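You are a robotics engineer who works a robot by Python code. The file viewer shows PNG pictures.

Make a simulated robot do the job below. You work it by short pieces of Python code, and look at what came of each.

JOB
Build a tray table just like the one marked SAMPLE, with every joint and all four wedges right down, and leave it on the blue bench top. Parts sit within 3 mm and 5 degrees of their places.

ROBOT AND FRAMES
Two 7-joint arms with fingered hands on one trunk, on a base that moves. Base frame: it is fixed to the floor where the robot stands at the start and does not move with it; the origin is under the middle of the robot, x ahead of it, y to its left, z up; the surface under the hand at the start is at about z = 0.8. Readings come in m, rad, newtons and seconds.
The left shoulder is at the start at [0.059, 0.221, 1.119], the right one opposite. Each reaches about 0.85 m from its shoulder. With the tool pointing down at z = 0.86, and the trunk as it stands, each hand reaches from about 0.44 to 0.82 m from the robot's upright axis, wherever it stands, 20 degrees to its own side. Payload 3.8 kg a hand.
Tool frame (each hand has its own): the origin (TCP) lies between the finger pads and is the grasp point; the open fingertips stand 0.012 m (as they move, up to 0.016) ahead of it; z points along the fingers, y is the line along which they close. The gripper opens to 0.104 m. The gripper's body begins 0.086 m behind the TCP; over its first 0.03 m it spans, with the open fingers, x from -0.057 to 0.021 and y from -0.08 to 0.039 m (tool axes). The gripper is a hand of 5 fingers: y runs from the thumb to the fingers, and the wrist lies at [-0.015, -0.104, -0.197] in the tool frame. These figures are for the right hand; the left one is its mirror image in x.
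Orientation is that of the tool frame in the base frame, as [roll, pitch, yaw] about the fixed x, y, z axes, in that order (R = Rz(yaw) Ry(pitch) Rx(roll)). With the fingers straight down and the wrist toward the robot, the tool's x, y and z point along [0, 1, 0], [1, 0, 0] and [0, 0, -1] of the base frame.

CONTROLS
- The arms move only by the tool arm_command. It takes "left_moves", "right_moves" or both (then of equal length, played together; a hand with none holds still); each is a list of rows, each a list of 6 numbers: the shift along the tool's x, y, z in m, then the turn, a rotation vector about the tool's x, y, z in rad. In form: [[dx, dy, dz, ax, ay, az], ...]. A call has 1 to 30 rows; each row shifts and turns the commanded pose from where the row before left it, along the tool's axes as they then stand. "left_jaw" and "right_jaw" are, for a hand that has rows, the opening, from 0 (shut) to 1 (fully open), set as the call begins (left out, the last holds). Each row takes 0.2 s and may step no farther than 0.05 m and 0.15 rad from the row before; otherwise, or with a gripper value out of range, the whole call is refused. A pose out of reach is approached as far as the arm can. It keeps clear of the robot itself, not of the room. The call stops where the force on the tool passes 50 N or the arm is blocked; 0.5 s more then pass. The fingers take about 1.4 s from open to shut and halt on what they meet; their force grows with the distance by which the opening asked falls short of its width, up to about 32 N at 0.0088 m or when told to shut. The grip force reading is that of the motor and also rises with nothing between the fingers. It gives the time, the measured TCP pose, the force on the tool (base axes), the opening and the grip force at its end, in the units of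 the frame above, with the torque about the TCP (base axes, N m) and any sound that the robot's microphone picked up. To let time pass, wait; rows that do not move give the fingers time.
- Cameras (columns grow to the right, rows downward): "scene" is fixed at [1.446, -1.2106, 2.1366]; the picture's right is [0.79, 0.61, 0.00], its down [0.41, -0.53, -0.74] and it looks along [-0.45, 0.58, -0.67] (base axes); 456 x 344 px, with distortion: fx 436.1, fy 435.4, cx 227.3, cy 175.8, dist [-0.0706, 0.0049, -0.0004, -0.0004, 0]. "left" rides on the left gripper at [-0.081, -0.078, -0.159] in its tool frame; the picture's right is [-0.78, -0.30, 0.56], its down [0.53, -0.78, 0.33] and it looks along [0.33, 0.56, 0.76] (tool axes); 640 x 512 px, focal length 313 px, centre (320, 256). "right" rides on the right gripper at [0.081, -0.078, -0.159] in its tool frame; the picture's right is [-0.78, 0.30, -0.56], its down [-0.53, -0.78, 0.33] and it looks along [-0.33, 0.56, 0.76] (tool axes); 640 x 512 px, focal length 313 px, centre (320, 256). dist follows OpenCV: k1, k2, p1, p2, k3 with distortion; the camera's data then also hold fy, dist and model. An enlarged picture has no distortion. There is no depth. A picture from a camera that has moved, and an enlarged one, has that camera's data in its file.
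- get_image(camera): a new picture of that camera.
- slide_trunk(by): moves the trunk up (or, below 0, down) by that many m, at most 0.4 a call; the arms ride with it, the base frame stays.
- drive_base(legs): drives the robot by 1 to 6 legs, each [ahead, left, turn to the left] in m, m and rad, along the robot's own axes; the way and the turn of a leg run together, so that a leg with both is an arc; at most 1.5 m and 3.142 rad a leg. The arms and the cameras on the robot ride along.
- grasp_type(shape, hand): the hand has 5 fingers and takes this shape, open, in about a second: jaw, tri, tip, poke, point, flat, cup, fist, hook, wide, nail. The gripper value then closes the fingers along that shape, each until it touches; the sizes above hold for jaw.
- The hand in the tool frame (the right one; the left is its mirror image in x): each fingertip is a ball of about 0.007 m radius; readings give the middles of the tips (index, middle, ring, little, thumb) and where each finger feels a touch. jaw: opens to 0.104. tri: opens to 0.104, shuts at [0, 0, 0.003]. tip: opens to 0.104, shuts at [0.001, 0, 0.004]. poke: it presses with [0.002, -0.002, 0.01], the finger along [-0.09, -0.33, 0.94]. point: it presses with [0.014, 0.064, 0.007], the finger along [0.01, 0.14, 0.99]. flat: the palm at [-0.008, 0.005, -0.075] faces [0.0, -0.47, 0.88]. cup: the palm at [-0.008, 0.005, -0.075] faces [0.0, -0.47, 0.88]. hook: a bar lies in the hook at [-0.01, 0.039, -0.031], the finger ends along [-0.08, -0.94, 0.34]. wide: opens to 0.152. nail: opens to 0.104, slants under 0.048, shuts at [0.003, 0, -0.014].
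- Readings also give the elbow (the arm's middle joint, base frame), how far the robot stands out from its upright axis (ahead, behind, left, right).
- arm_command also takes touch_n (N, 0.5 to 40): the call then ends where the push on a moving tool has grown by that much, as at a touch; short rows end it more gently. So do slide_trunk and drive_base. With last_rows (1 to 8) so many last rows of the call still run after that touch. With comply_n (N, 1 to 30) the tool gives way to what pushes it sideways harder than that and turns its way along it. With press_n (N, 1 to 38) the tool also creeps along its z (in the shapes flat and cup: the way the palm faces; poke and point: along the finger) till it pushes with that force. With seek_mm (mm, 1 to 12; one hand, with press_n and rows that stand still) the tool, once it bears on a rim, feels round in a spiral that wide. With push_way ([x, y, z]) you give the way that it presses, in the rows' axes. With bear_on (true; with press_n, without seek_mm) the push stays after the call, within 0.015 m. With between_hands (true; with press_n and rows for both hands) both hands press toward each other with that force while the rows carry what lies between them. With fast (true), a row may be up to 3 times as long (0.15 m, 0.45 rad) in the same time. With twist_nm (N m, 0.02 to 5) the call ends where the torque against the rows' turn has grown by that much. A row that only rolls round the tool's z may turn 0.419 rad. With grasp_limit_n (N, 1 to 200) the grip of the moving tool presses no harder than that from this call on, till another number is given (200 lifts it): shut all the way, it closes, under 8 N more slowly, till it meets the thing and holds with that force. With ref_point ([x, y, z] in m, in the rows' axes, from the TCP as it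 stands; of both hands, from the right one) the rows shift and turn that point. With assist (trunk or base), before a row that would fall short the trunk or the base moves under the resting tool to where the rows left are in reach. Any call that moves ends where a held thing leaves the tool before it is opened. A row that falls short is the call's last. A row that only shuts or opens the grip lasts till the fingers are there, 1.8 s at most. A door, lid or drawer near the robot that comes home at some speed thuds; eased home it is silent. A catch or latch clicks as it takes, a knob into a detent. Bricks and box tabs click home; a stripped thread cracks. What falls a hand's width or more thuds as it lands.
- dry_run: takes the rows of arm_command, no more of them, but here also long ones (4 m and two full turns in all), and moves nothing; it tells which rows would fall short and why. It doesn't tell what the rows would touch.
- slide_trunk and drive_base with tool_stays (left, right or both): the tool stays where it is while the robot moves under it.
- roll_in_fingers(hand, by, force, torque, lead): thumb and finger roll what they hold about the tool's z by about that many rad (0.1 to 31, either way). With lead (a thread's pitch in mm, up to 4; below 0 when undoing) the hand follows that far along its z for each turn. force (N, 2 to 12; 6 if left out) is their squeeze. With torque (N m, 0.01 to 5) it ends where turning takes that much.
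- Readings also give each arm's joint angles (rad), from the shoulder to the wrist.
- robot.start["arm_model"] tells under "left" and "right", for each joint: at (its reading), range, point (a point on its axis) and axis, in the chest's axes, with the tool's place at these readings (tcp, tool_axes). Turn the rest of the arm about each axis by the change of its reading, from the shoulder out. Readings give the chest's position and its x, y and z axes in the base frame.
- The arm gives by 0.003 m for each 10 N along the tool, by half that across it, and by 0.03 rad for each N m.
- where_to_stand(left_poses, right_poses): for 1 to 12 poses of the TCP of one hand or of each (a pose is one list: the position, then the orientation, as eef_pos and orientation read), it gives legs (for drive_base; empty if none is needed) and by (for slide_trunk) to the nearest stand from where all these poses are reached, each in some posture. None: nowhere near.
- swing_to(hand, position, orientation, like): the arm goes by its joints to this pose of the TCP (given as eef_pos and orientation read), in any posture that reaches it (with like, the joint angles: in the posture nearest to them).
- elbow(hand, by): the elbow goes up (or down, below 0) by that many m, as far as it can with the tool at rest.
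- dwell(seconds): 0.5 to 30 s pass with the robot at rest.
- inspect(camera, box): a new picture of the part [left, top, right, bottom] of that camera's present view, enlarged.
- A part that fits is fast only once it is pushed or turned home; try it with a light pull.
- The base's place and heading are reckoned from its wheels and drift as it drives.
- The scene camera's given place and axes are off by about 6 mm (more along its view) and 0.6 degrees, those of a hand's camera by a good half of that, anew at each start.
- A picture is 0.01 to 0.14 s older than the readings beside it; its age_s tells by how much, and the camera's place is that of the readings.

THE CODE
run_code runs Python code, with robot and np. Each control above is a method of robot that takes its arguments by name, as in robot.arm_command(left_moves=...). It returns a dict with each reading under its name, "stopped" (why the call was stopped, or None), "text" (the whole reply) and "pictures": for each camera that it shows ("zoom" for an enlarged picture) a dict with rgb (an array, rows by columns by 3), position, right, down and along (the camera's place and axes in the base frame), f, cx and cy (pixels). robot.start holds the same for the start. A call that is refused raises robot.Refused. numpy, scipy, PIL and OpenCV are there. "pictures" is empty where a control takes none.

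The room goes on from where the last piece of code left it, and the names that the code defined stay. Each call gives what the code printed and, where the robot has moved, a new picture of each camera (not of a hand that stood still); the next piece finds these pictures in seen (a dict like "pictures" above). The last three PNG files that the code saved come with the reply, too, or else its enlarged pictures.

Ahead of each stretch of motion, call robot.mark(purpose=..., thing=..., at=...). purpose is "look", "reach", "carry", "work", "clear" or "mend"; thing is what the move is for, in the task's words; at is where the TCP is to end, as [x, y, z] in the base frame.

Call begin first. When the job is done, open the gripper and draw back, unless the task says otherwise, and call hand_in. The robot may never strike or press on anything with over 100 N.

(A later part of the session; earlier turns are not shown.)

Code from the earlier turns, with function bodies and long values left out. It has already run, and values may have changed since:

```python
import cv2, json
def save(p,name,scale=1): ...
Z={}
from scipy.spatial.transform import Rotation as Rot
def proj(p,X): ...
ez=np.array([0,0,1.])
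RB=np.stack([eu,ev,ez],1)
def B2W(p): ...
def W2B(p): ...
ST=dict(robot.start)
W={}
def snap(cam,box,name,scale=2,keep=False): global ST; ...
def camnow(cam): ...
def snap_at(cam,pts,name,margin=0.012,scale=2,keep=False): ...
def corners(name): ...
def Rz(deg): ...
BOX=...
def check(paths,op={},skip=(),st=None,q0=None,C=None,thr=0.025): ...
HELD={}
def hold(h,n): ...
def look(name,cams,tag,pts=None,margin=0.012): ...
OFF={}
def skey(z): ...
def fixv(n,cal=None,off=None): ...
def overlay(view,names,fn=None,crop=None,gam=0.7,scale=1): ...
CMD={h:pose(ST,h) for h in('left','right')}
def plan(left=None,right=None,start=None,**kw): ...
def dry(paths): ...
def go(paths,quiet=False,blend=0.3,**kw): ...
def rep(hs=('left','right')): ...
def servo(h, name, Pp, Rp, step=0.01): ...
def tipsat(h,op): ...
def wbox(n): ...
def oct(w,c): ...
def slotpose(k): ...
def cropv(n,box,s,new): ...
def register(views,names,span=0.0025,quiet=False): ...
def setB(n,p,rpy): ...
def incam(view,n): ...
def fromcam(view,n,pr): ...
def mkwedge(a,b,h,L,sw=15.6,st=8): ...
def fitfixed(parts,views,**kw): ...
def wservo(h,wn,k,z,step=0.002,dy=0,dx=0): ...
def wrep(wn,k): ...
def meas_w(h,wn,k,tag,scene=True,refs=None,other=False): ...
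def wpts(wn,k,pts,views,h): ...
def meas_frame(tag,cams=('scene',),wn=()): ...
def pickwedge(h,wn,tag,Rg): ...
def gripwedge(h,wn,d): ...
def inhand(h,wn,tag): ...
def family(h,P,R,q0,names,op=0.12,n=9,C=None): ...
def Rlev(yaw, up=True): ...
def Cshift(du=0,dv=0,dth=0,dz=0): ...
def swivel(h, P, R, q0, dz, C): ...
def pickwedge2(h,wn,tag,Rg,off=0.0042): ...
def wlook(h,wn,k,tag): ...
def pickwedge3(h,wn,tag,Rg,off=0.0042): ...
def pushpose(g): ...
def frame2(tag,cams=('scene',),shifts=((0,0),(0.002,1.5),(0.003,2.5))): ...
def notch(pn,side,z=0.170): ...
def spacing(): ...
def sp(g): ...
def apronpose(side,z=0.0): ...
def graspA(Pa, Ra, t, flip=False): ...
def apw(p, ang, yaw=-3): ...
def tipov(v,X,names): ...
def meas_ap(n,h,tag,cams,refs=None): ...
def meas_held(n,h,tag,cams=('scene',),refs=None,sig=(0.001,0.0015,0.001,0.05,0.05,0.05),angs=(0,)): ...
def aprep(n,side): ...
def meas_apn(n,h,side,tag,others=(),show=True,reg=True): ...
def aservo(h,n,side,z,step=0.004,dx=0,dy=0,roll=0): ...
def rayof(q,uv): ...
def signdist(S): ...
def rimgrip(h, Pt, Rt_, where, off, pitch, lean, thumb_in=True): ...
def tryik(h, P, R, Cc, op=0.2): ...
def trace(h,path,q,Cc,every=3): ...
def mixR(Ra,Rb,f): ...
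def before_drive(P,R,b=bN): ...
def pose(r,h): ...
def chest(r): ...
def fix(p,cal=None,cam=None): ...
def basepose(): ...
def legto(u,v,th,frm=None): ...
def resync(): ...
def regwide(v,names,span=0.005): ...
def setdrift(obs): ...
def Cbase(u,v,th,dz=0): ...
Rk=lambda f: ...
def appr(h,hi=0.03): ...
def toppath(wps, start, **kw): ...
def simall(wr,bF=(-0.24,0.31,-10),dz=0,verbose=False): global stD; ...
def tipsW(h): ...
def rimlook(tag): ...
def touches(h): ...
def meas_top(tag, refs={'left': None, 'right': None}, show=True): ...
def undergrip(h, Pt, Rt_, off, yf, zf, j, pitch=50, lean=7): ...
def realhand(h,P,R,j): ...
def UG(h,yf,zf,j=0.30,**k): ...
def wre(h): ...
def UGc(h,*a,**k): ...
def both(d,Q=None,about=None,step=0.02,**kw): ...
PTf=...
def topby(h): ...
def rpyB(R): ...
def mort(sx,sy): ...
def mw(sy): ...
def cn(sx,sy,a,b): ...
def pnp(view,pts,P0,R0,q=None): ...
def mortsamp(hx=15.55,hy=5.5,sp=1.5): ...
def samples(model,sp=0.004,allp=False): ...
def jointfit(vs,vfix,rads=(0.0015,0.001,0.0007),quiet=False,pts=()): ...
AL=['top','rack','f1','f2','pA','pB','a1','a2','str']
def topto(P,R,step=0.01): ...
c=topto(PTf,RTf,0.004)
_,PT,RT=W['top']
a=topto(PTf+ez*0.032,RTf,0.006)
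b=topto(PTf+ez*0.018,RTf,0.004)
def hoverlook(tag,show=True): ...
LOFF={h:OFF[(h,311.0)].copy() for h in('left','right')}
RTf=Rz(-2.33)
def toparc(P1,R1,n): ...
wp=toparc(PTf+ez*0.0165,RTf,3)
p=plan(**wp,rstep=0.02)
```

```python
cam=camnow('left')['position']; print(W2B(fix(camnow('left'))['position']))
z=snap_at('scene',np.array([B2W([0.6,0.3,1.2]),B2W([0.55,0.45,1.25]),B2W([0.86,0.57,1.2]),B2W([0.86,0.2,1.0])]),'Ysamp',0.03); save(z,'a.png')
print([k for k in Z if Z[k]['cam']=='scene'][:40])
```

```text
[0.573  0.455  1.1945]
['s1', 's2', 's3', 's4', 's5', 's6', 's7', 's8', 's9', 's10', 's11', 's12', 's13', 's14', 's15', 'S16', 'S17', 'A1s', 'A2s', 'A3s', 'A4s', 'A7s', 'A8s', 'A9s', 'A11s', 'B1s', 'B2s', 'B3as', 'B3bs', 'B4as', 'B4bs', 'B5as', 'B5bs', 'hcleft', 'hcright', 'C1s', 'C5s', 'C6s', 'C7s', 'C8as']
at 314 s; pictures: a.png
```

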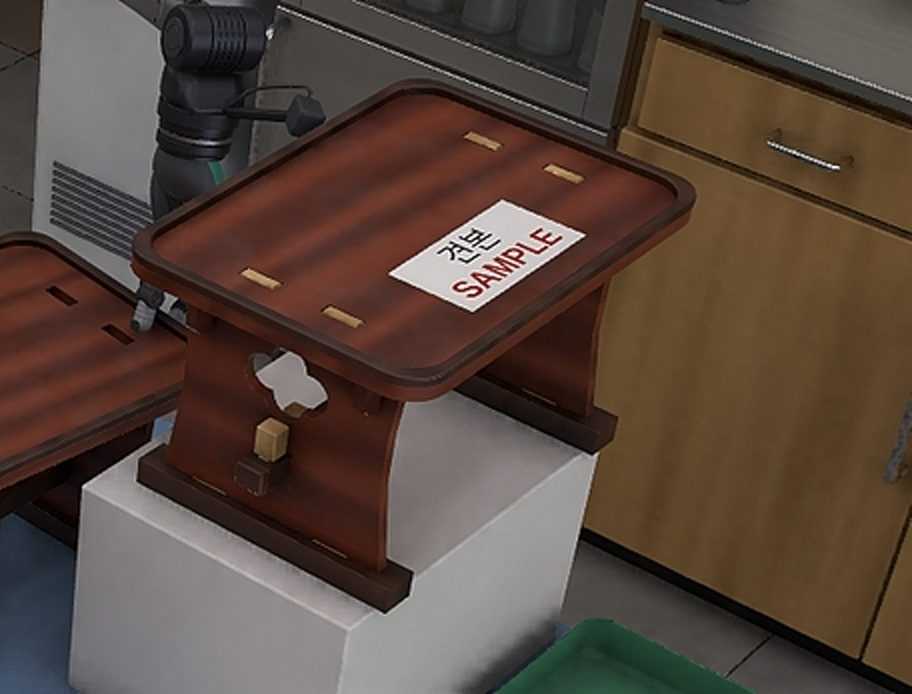

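```python
robot.mark(purpose='mend',thing='tray top',at=[float(x) for x in wp['right'][-1][0]])
# the hands stood 1-3 mm off their aims; aim from where they are
resync(); wp=toparc(PTf+ez*0.0165,RTf,3); p=plan(**wp,rstep=0.018)
r=go(p,blend=0)
hoverlook('Y2')
```

```text
left B [0.4805 0.3924 1.0249] F [-0.4 -1.7 -4. ] T [-0.32  0.04  0.02] op 0.017 grip 15.7 q [ 1.35  0.7  -1.12  1.09  1.41 -1.52  2.17]
right B [0.3835 0.0778 1.0222] F [ 1.9  0.9 -4.6] T [ 0.42 -0.03 -0.01] op 0.0188 grip 16.0 q [ 1.13  0.24 -0.6   1.06  0.88 -1.8   1.92]
t 316.9 stopped None ['left_touch: [[-0.0098, 0.0233, -0.0042], [0.0085, 0.0172, -0.0001], -, -, [0.0009, -0.0017, 0.0053]]', 'right_touch: [[0.0104, 0.0251, -0.0073], [-0.0087, 0.0158, 0.0009], -, -, [-0.0013, -0.0038, 0.0058]]']
  err left [-0.4 -0.1  0.7] mm [ 0.06  0.15 -0.54] deg
  err right [-0.4 -0.4 -0.7] mm [-0.19  0.05 -0.61] deg
by hands [0.4347 0.231  1.0219] [ 0.05  0.15 -2.87] [0.4378 0.2298 1.0199] [-0.19  0.04 -2.94]
score 869 top [0.4356 0.2304 1.0212] [ 0.12 -0.26 -2.37] [('Y2lz', 115), ('Y2rz', 106), ('Y2sl', 116), ('Y2sr', 108), ('Y2l', 116), ('Y2r', 107)] {('left', 316.9): [3.2, 2.0, 0.8, 2.4, -0.3, -0.0], ('right', 316.9): [-2.1, -1.8, 1.1, 1.3, -2.3, -3.0]}
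rel. to seat mm [-1.  -0.3 16.5] deg [ 0.12 -0.26 -0.04]
at 317 s; pictures: scene, right, left, a.png, b.png, c.png
```

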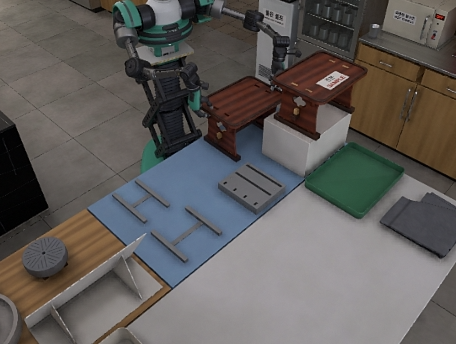

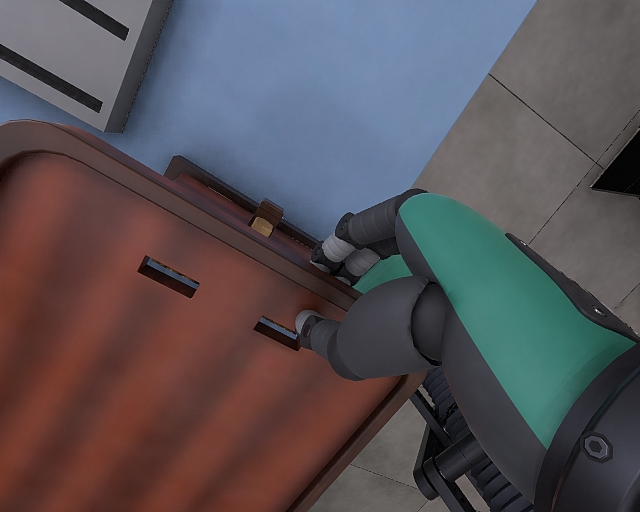

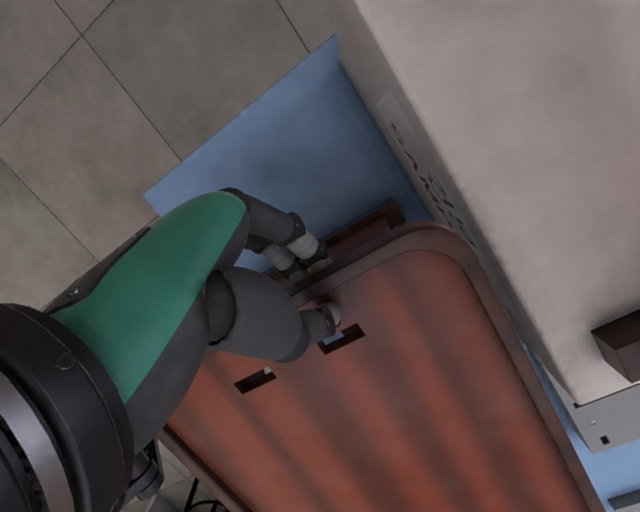

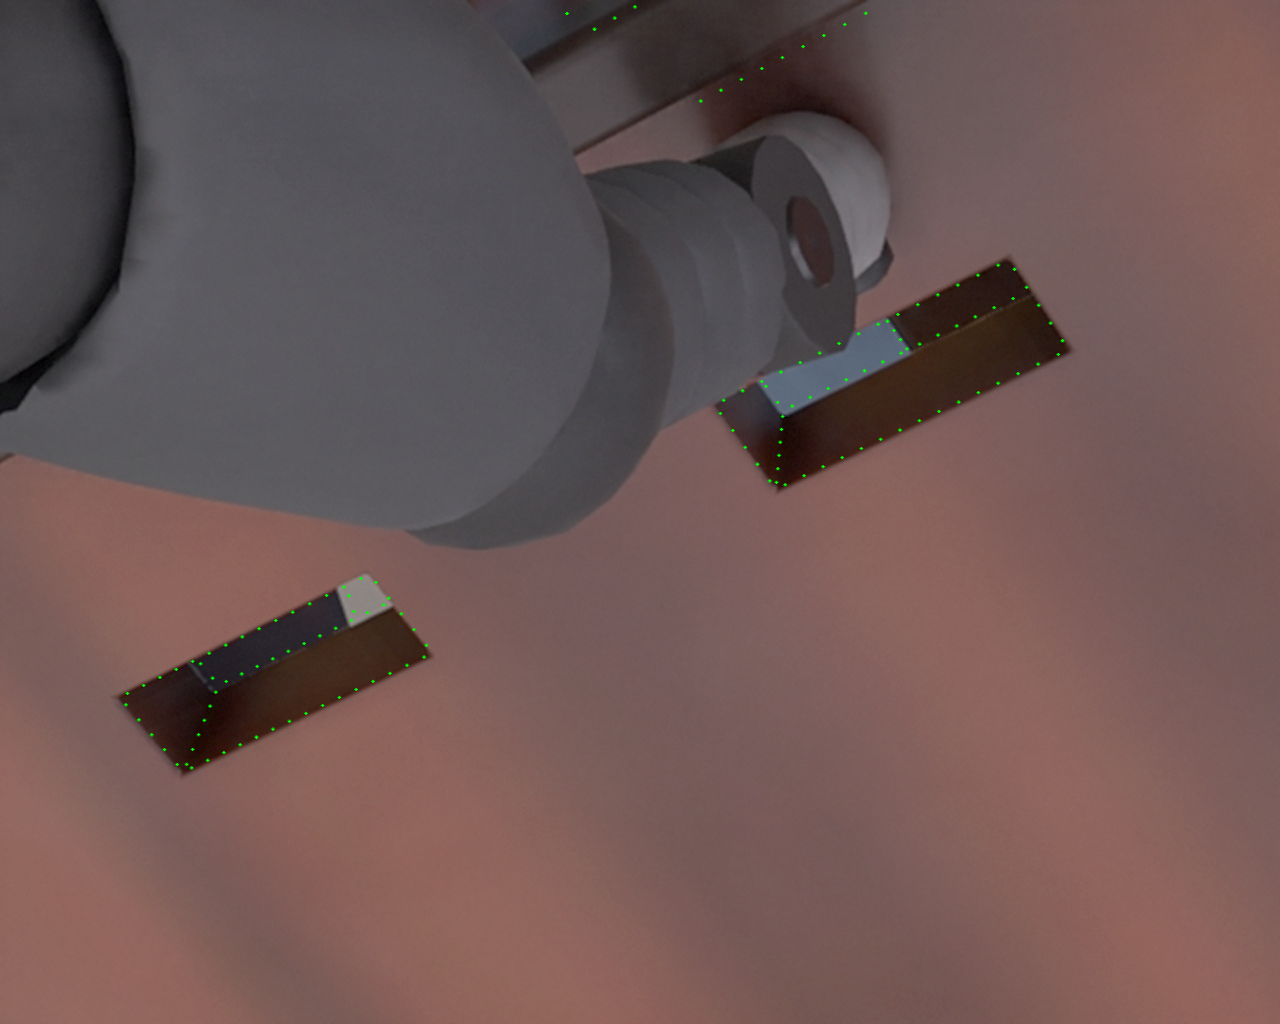

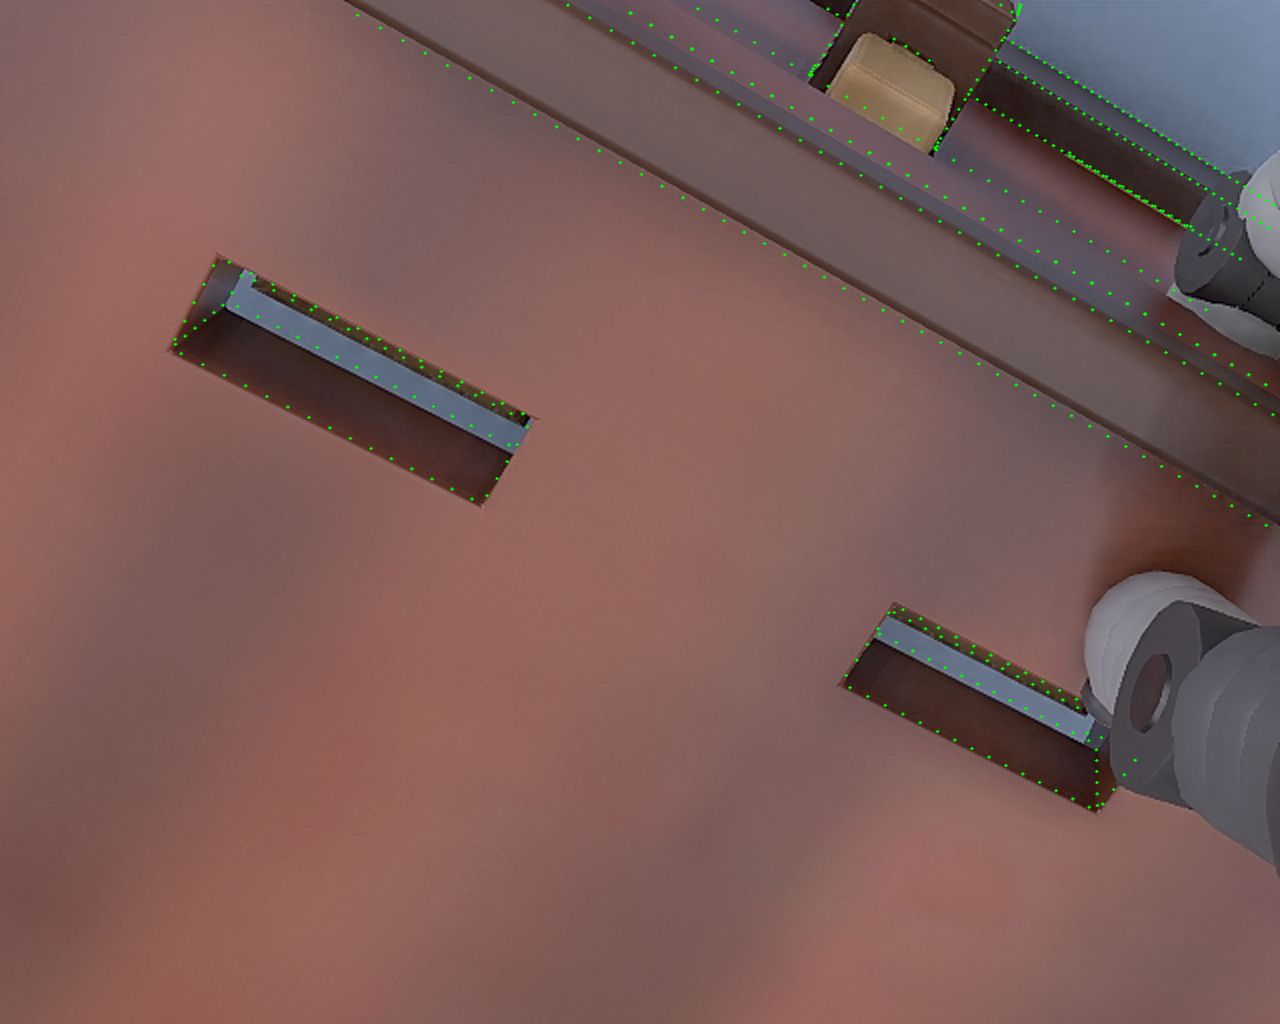

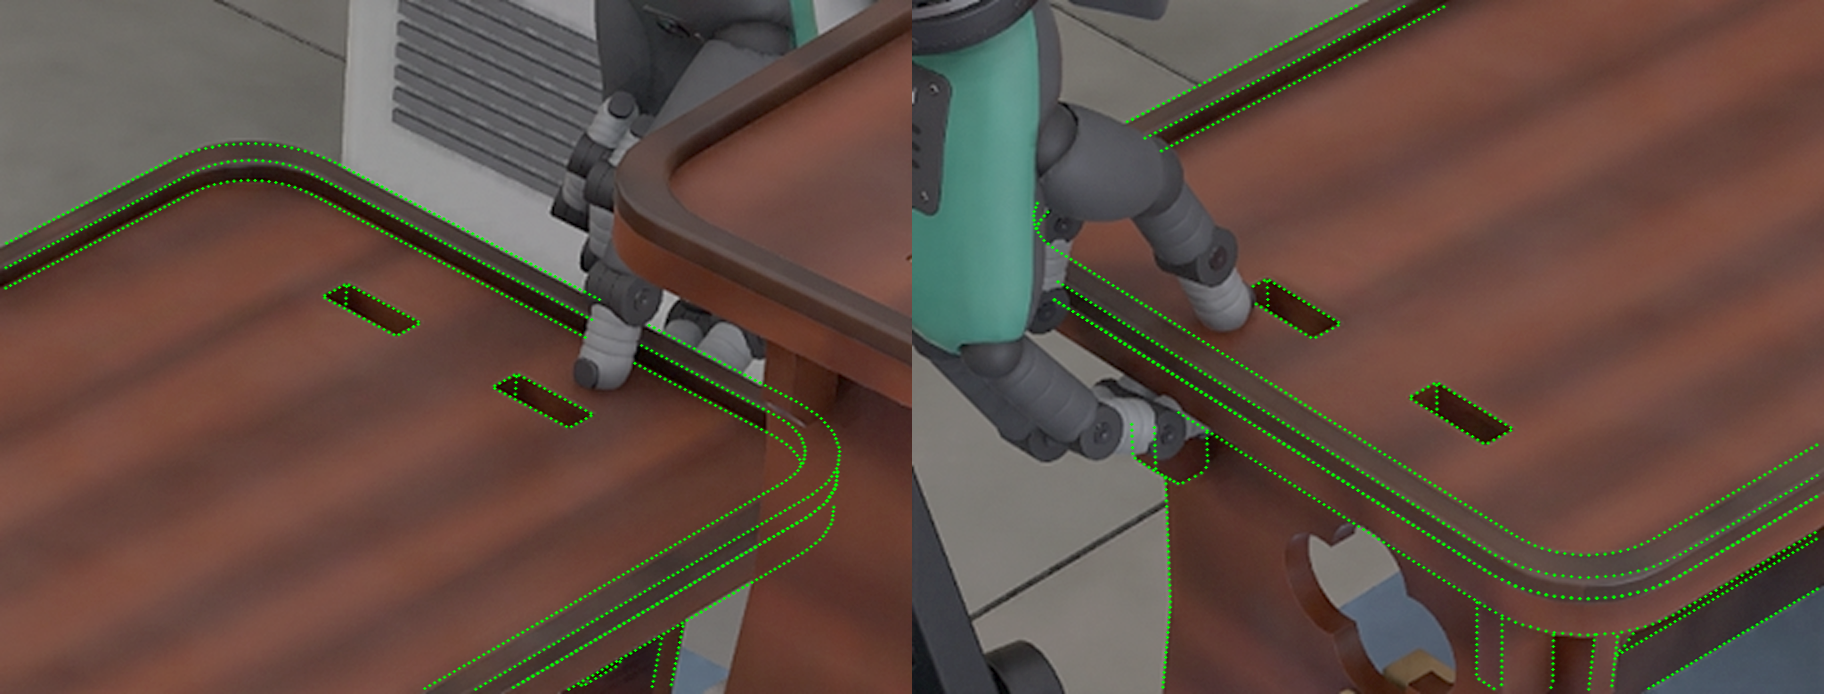

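```python
def mw1(sx,sy): return mort(sx,sy)/1000@W['top'][2].T+W['top'][1]
ims=[]
for sx in(1,-1):
    z=snap_at('right',mw1(sx,-1),'Y2m%d'%sx,0.003); q=fixv('Y2m%d'%sx)
    im=(255*(z['rgb']/255.)**0.55).astype(np.uint8).copy()
    for (hx,hy,zz,col) in((15,4.9,-3.0,(0,255,0)),(13,2.9,-1.0,(255,255,0))):
        X=np.array([[sx*35+a*hx,-135+b*hy,zz] for a,b in((1,1),(1,-1),(-1,-1),(-1,1))])/1000@RTf.T+PTf
        cv2.polylines(im,[np.int32(proj(q,X)*16)],True,col,1,cv2.LINE_AA,4)
    ims.append(im)
save(ims[0],'a.png'); save(ims[1],'b.png')
```

```text
at 317 s; pictures: a.png, b.png
```

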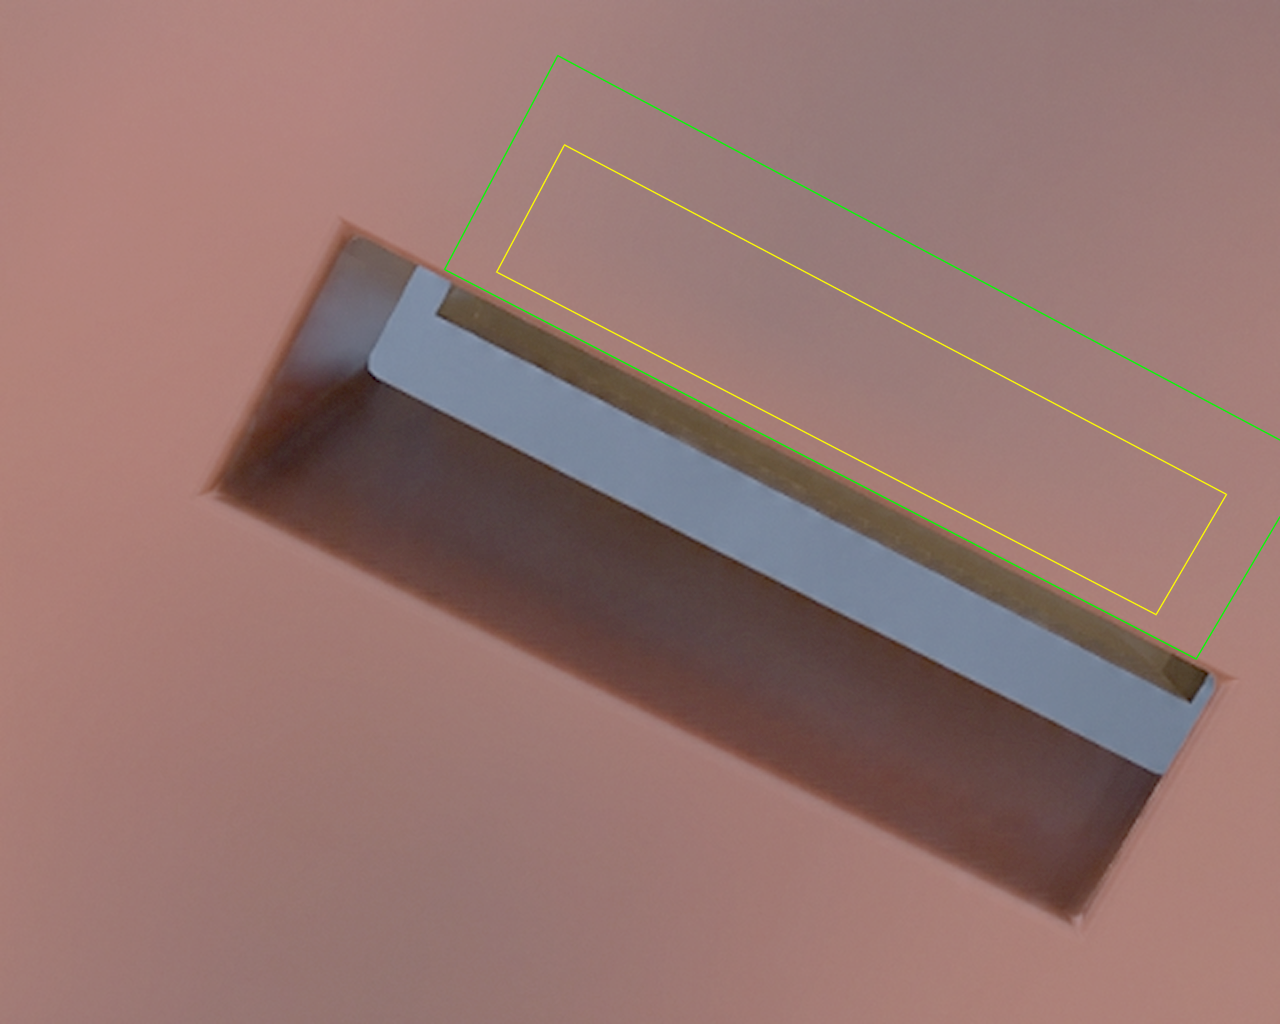

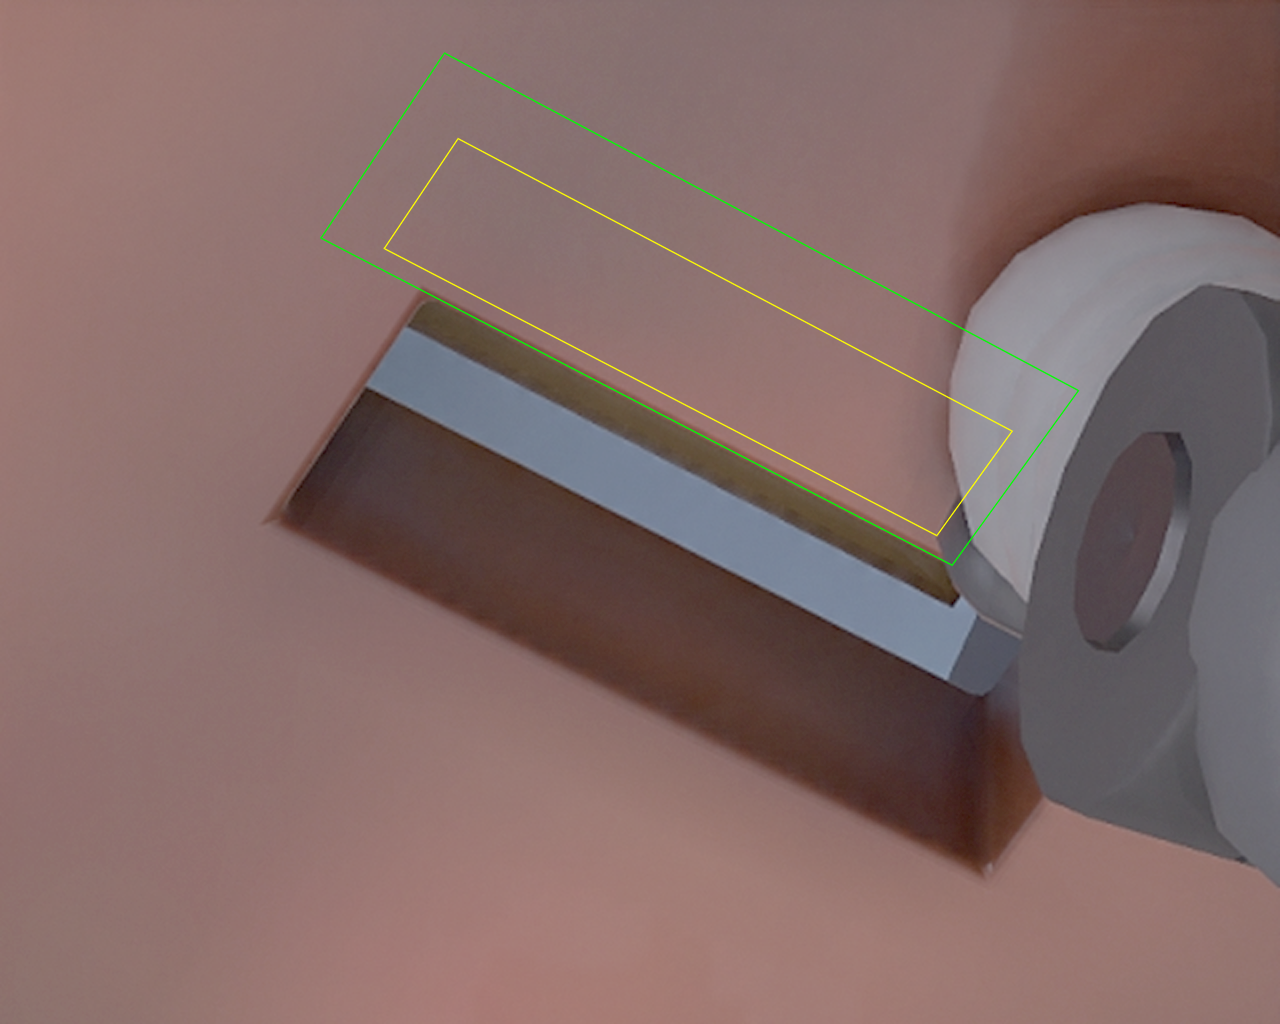

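```python
hold('left','top'); hold('right','top')
d=RTf@np.array([0.0007,0.0005,0])
a=both(d-ez*0.003,step=0.002); b=both(d-ez*0.0205,step=0.003)
p=plan(left=[a['left'],b['left']],right=[a['right'],b['right']])
robot.mark(purpose='carry',thing='tray top',at=[float(x) for x in b['right'][0]])
r=go(p,blend=0,touch_n=6)
hoverlook('Y3')
```

```text
left B [0.4822 0.3934 1.0053] F [-0.4 -0.3 -0.3] T [-0.38  0.01 -0.01] op 0.017 grip 15.5 q [ 1.32  0.7  -1.12  1.07  1.4  -1.48  2.15]
right B [0.3837 0.0785 1.0037] F [ 1.5  1.3 -1.6] T [ 0.41 -0.05  0.02] op 0.0188 grip 15.9 q [ 1.1   0.24 -0.6   1.06  0.87 -1.77  1.9 ]
t 319.7 stopped stopped in row 10 (right hand): the force on the tool changed by as much as was asked; the commanded pose now lies on the row's line, as far along as the tool got ['left_touch: [[-0.0103, 0.0224, -0.0039], [0.0088, 0.0169, -0.0003], -, -, [0.0004, -0.0033, 0.006]]', 'right_touch: [[0.0099, 0.0238, -0.0073], [-0.0075, 0.0165, 0.0019], -, -, [-0.0009, -0.004, 0.0062]]']
  err left [0.6 0.4 1.6] mm [ 0.06  0.2  -0.54] deg
  err right [-0.9 -0.2  1.3] mm [-0.16 -0.19 -0.2 ] deg
by hands [0.4373 0.2314 1.0017] [ 0.11 -0.2  -2.37] [0.4347 0.2314 1.003 ] [ 0.15 -0.49 -1.97]
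score 875 top [0.4363 0.2305 1.0036] [ 0.1   0.02 -2.3 ] [('Y3lz', 111), ('Y3rz', 106), ('Y3sl', 116), ('Y3sr', 109), ('Y3l', 116), ('Y3r', 107)] {('left', 319.7): [2.8, 1.4, -0.4, 3.6, -2.8, 0.2], ('right', 319.7): [-1.4, -4.8, 0.7, -0.5, -1.9, -1.6]}
rel. to seat mm [-0.3 -0.2 -1.1] deg [0.1  0.02 0.03]
at 320 s; pictures: scene, right, left, a.png, b.png, c.png
```

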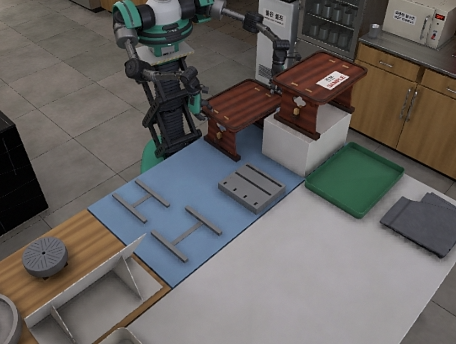

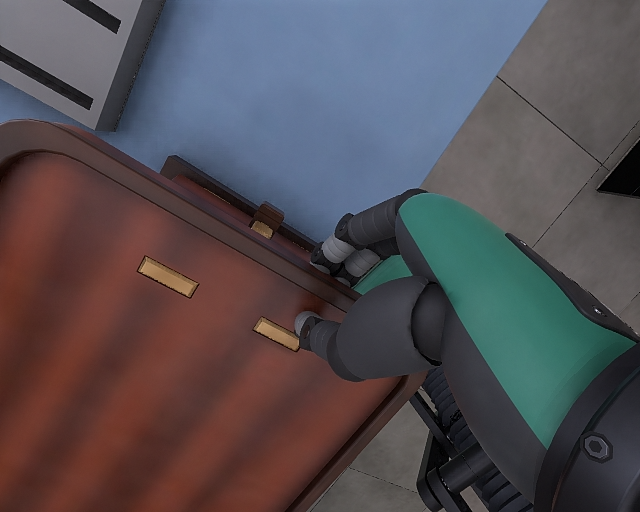

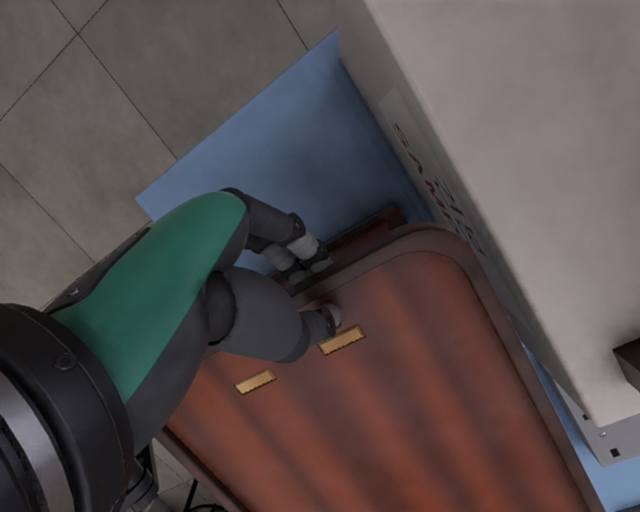

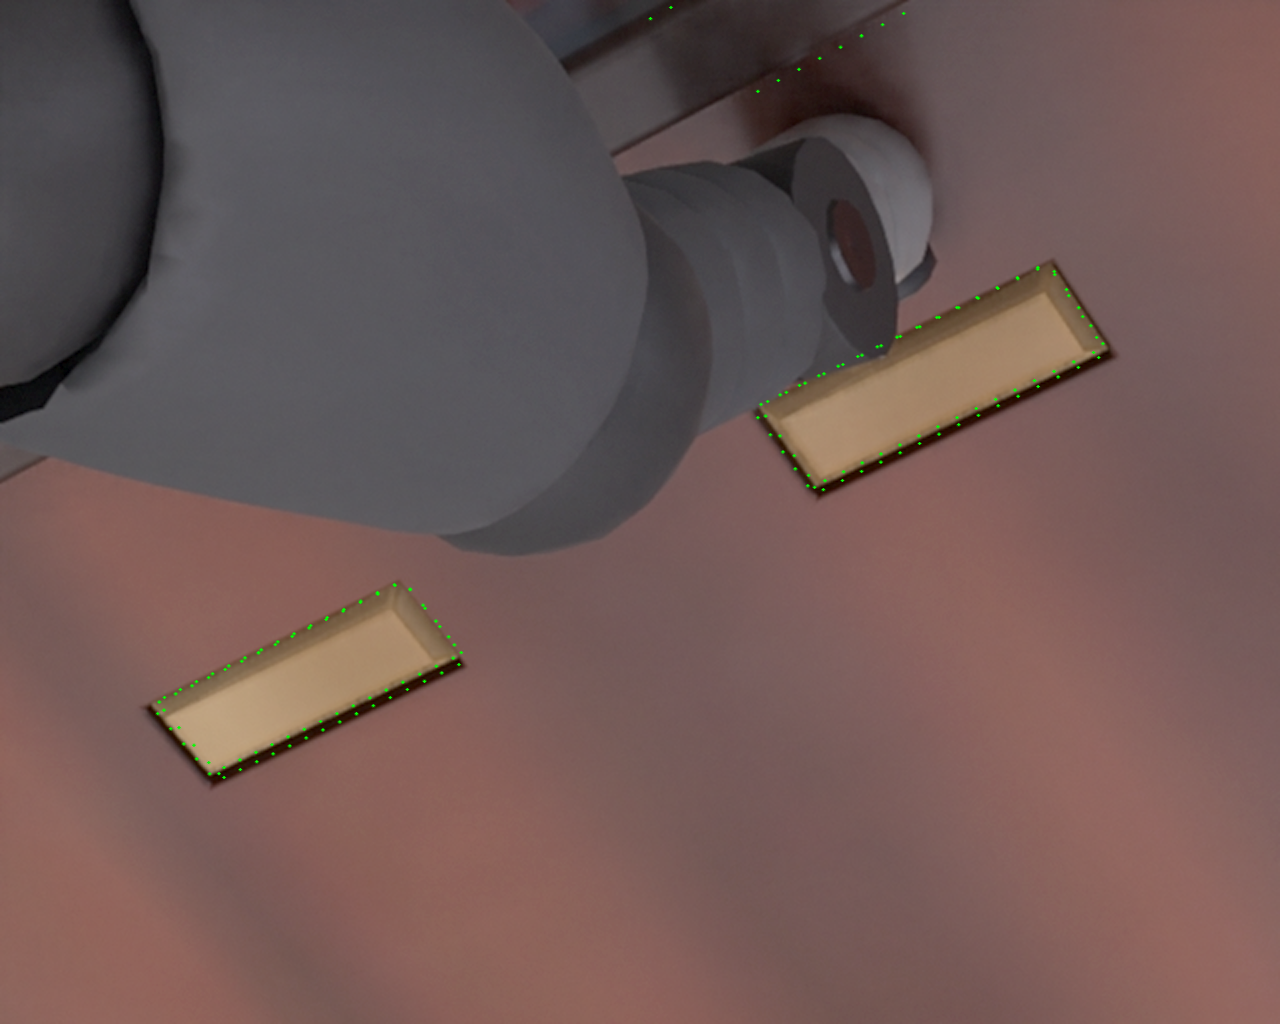

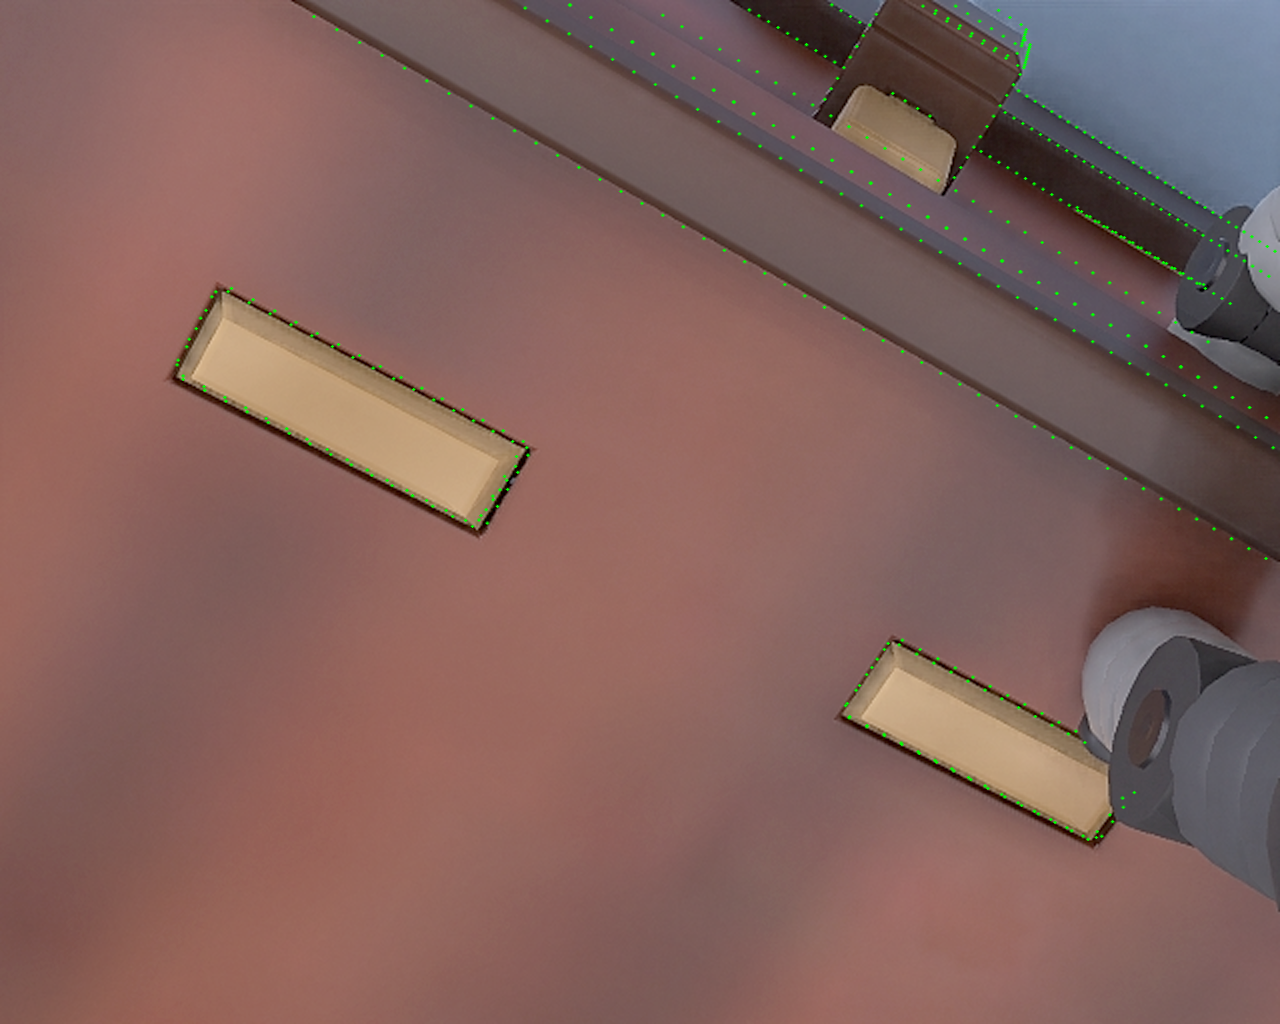

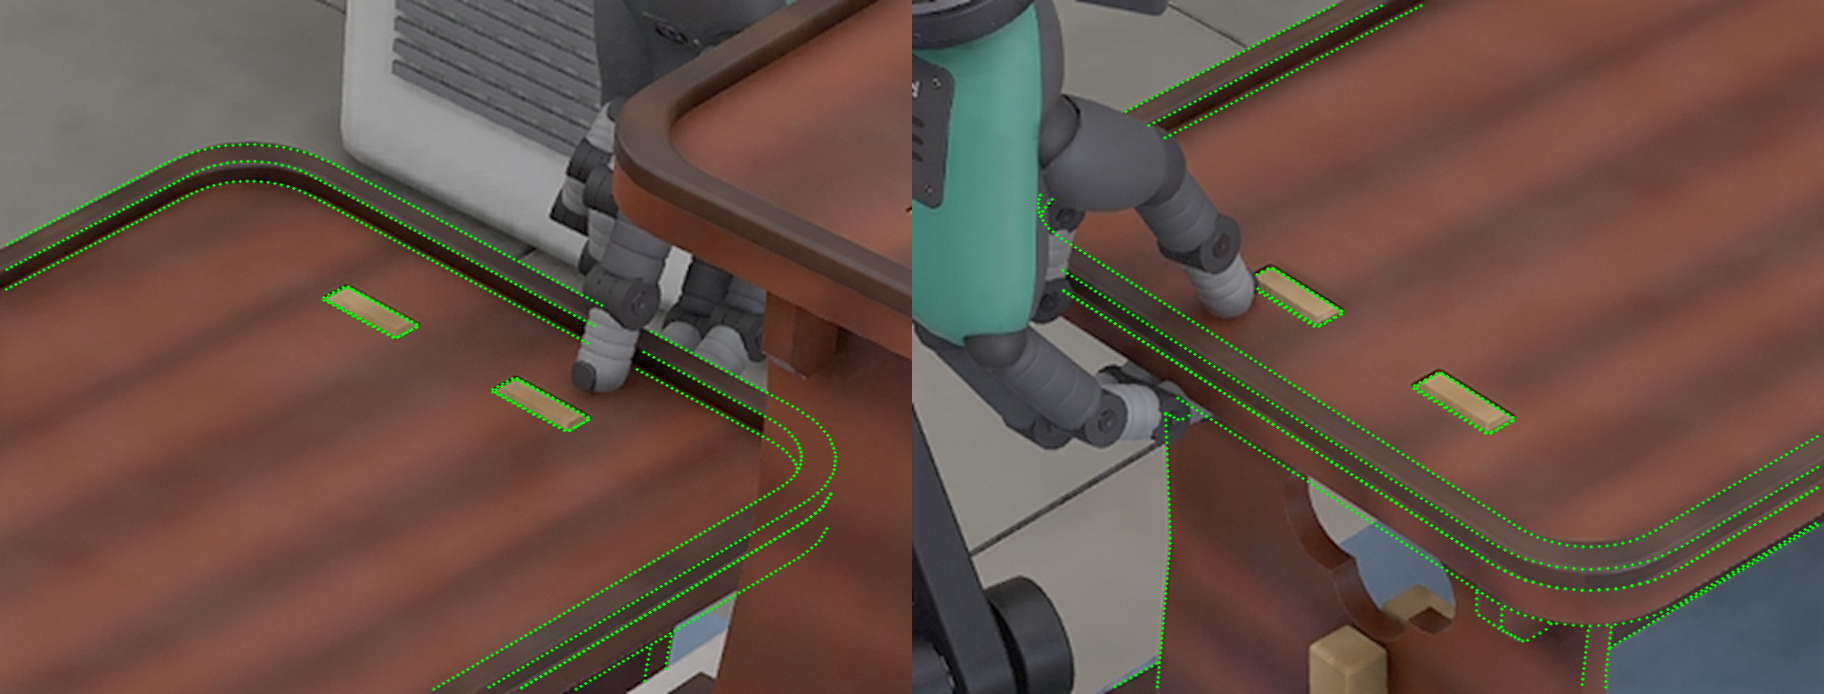

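```python
robot.mark(purpose='work',thing='tray top',at=[float(x) for x in pose(ST,'right')[0]-ez*0.001])
pw={h:pose(ST,h)[1].T@-ez for h in('left','right')}; print(pw)
z0={h:pose(ST,h)[0][2] for h in pw}
b=both(-ez*0.005,step=0.0015); p=plan(left=[b['left']],right=[b['right']])
r=go(p,blend=0,touch_n=11)
print({h:round((pose(ST,h)[0][2]-z0[h])*1000,1) for h in pw})
hoverlook('Y4',show=False)
TOPF=W['top']
_,PT,RT=W['top']
for h in('left','right'):
    P,R=pose(ST,h)
    print(h,'now',np.round((tipsW(h)-PT)@RT*1000,1).tolist())
    for op in(0.3,0.36,0.42,0.5):
        print(op,np.round((tipsat(h,op)@R.T+P-PT)@RT*1000,1).tolist())
```

```text
{'left': array([0.0739, 0.7671, 0.6373]), 'right': array([-0.0729,  0.7633,  0.6419])}
left B [0.4805 0.3945 1.005 ] F [1.8 0.  6.3] T [-0.38  0.09  0.02] op 0.017 grip 16.1 q [ 1.31  0.7  -1.12  1.07  1.4  -1.48  2.15]
right B [0.3823 0.0776 1.0037] F [ 0.8 -0.4  5.8] T [ 0.47 -0.03  0.05] op 0.0186 grip 16.0 q [ 1.1   0.24 -0.6   1.05  0.87 -1.76  1.89]
t 321.0 stopped None ['left_touch: [[-0.0101, 0.0208, -0.0044], [0.009, 0.0159, 0.0], -, -, [0.0017, -0.0041, 0.0062]]', 'right_touch: [[0.0098, 0.0229, -0.0073], [-0.008, 0.0154, -0.0007], -, -, [-0.0003, -0.0053, 0.0068]]']
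  err left [-1.8  1.1  4.7] mm [-0.15 -0.41  0.33] deg
  err right [-1.4 -0.9  5. ] mm [ 0.02 -0.29 -0.11] deg
{'left': np.float64(-0.3), 'right': np.float64(0.0)}
by hands [0.4365 0.2322 1.0015] [-0.02 -0.62 -2.04] [0.4336 0.2304 1.0033] [ 0.19 -0.78 -2.08]
score 898 top [0.4365 0.2308 1.0038] [ 0.02 -0.03 -2.34] [('Y4lz', 112), ('Y4rz', 108), ('Y4sl', 116), ('Y4sr', 109), ('Y4l', 116), ('Y4r', 109)] {('left', 321.0): [2.5, 1.5, 0.5, 3.6, -0.5, -0.9], ('right', 321.0): [-1.0, -4.5, 0.9, -2.0, 1.2, -3.6]}
rel. to seat mm [-0.1  0.1 -0.9] deg [ 0.02 -0.03 -0.01]
left now [[46.2, 176.4, -16.4], [28.7, 174.6, -16.7], [37.6, 159.3, 4.6]]
0.3 [[46.5, 177.7, -18.1], [28.7, 175.8, -19.5], [6.6, 198.0, 37.5], [-7.1, 199.9, 41.8], [37.6, 148.9, 17.7]]
0.36 [[46.5, 179.7, -20.5], [28.7, 177.8, -21.9], [6.6, 198.0, 37.5], [-7.1, 199.9, 41.8], [37.6, 147.0, 20.1]]
0.42 [[46.5, 181.7, -22.9], [28.7, 179.8, -24.3], [6.6, 198.0, 37.5], [-7.1, 199.9, 41.8], [37.6, 145.0, 22.4]]
0.5 [[46.5, 184.3, -26.1], [28.7, 182.5, -27.5], [6.6, 198.0, 37.5], [-7.1, 199.9, 41.8], [37.6, 142.4, 25.6]]
right now [[-39.3, -166.9, -17.1], [-55.7, -163.8, -15.8], [-47.3, -148.6, 4.7]]
0.3 [[-38.3, -167.6, -19.2], [-56.2, -166.2, -20.5], [-77.5, -188.4, 36.8], [-91.1, -190.7, 41.2], [-47.9, -138.7, 16.5]]
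0.36 [[-38.3, -169.6, -21.5], [-56.2, -168.2, -22.9], [-77.5, -188.4, 36.8], [-91.1, -190.7, 41.2], [-47.9, -136.8, 18.8]]
0.42 [[-38.3, -171.6, -23.9], [-56.2, -170.2, -25.3], [-77.5, -188.4, 36.8], [-91.1, -190.7, 41.2], [-47.9, -134.8, 21.1]]
0.5 [[-38.2, -174.3, -27.1], [-56.1, -172.9, -28.5], [-77.5, -188.4, 36.8], [-91.1, -190.7, 41.2], [-48.0, -132.2, 24.3]]
at 321 s; pictures: scene, 1310_zoom.png, 1312_zoom.png, 1314_zoom.png
```

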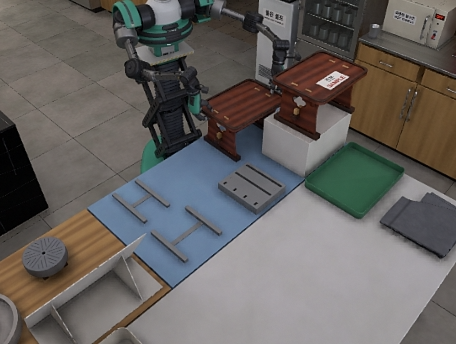

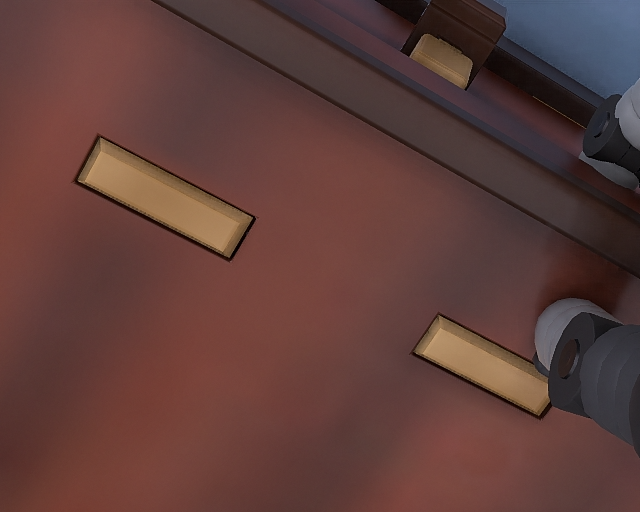

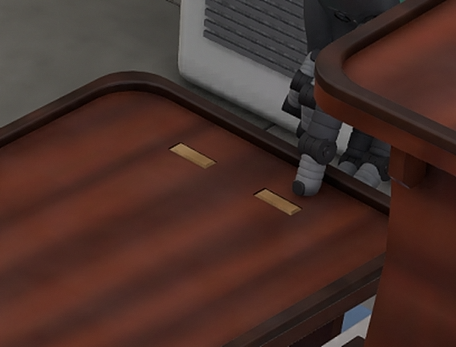

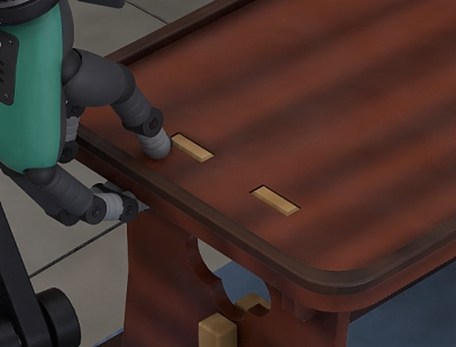

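```python
HELD.clear(); W['top']=TOPF
ex_,ey_=RTf[:,0],RTf[:,1]
wp={}
for h,s in(('left',1),('right',-1)):
    P,R=CMD[h]; P=P+ez*0.003
    wp[h]=[(P+s*ey_*0.003,R,0.002),(P+s*ey_*0.035,R,0.014),(P+s*ey_*0.07-ex_*0.012+ez*0.006,R,0.025),(P+s*ey_*0.11-ex_*(0.13 if s>0 else 0.06)+ez*0.04,R,0.035)]
p=plan(**wp)
q=check(p,op={'left':0.45,'right':0.45},thr=0.03)
for h in p: print(h,[np.round((x[0]-pose(ST,h)[0])@RTf*1000).tolist() for x in p[h]])
print(dry(p))
```

```text
rows 12 ikerr {'left': np.float64(0.0002), 'right': np.float64(0.0001)} margin {'left': 0.5, 'right': 0.09} {'left': [1.15, 1.31, -1.02, 1.73, 1.6, -1.48, 2.23], 'right': [1.01, 0.51, -0.47, 1.29, 0.99, -1.92, 1.82]}
  close: {('left', 'sample'): (0.025, 'cam', 4), ('left', 'pA'): (0.01, 'th', 0), ('left', 'a1'): (0.021, 'i', 0), ('left', 'top'): (0.003, 'th', 0), ('right', 'pB'): (0.008, 'th', 0), ('right', 'a2'): (0.008, 'm', 0), ('right', 'top'): (0.001, 'th', 0)}
left [[2.0, -1.0, -4.0], [2.0, 0.0, -3.0], [2.0, 4.0, -2.0], [2.0, 13.0, -2.0], [1.0, 26.0, -1.0], [-2.0, 44.0, 0.0], [-14.0, 63.0, 5.0], [-37.0, 78.0, 12.0], [-67.0, 88.0, 21.0], [-98.0, 99.0, 30.0], [-120.0, 106.0, 36.0], [-128.0, 109.0, 38.0]]
right [[1.0, 1.0, -5.0], [1.0, -0.0, -4.0], [1.0, -2.0, -3.0], [1.0, -7.0, -2.0], [1.0, -16.0, -2.0], [1.0, -29.0, -2.0], [-3.0, -44.0, -0.0], [-11.0, -62.0, 5.0], [-25.0, -80.0, 14.0], [-42.0, -95.0, 26.0], [-54.0, -105.0, 35.0], [-59.0, -109.0, 38.0]]
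DRY every row is in reach
{'stopped': None, 'text': 'every row is in reach\nleft fingertips at the last pose, as now bent (base frame): [[0.429, 0.462, 1.024], [0.411, 0.463, 1.025], [0.393, 0.502, 1.085], [0.38, 0.506, 1.089], [0.417, 0.446, 1.046]]\nright fingertips at the last pose, as now bent (base frame): [[0.321, -0.089, 1.025], [0.305, -0.083, 1.026], [0.276, -0.115, 1.087], [0.263, -0.114, 1.089], [0.317, -0.07, 1.048]]', 'every row is in reach': '', 'left fingertips at the last pose, as now bent (base frame)': [[0.429, 0.462, 1.024], [0.411, 0.463, 1.025], [0.393, 0.502, 1.085], [0.38, 0.506, 1.089], [0.417, 0.446, 1.046]], 'right fingertips at the last pose, as now bent (base frame)': [[0.321, -0.089, 1.025], [0.305, -0.083, 1.026], [0.276, -0.115, 1.087], [0.263, -0.114, 1.089], [0.317, -0.07, 1.048]], 'pictures': {}}
at 321 s; pictures: scene
```

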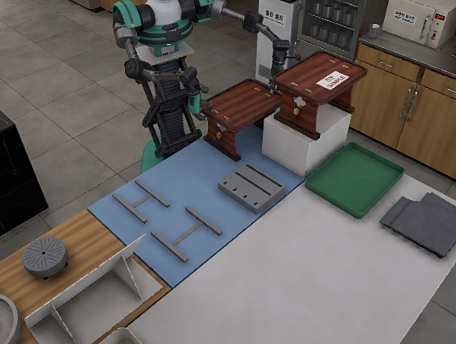

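```python
robot.mark(purpose='clear',thing='tray top',at=[float(x) for x in wp['right'][-1][0]])
r=go(p,blend=0,left_jaw=0.5,right_jaw=0.5)
snap('left',[0,0,640,512],'Zl',2); snap('right',[0,0,640,512],'Zr',2)
vt=look('top',['scene'],'Zt',pts=np.r_[corners('top'),corners('f1'),corners('f2')])
snap_at('scene',mw(1),'Zsl',0.02); snap_at('scene',mw(-1),'Zsr',0.02)
for h in('left','right'): OFF[skey(Z['Z'+h[0]])]=LOFF[h].copy()
jointfit(['Zsl','Zsr'],['Zl','Zr'],rads=(0.003,0.002,0.0012,0.0007))
print('rel. to seat mm',np.round((W['top'][1]-PTf)@RTf*1000,1),'deg',np.round(np.degrees(Rot.from_matrix(RTf.T@W['top'][2]).as_rotvec()),2))
AL2=AL+['w1','w2','w3','w4']
overlay('Zl',AL2,'a'); overlay('Zr',AL2,'b'); overlay(vt[0],AL2[:1]+AL2[2:],'c');
```

```text
left B [0.3533 0.5091 1.0421] F [ 0.5 -0.1  0.1] T [0.02 0.01 0.02] op 0.052 grip 0.1 q [ 1.13  1.33 -1.01  1.76  1.61 -1.47  2.24]
right B [ 0.3187 -0.0282  1.0427] F [ 0.1 -0.3  1.1] T [-0.04  0.02 -0.02] op 0.053 grip 0.0 q [ 1.04  0.57 -0.55  1.31  1.08 -1.88  1.86]
t 326.4 stopped None []
  err left [-3.5  0.5 -1.2] mm [-0.21 -0.24  0.27] deg
  err right [-0.6  0.7  1. ] mm [ 0.19 -0.31 -0.27] deg
score 683 top [0.4368 0.2306 1.0042] [ 0.09  0.01 -2.19] [('Zsl', 116), ('Zsr', 116), ('Zl', 116), ('Zr', 116)] {('left', 326.4): [-0.4, 2.3, -0.4, 1.2, 3.9, -4.1], ('right', 326.4): [-0.8, -4.8, -0.2, -4.0, 0.9, -3.1]}
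rel. to seat mm [ 0.2 -0.1 -0.5] deg [0.09 0.01 0.14]
at 326 s; pictures: scene, right, left, a.png, b.png, c.png
```

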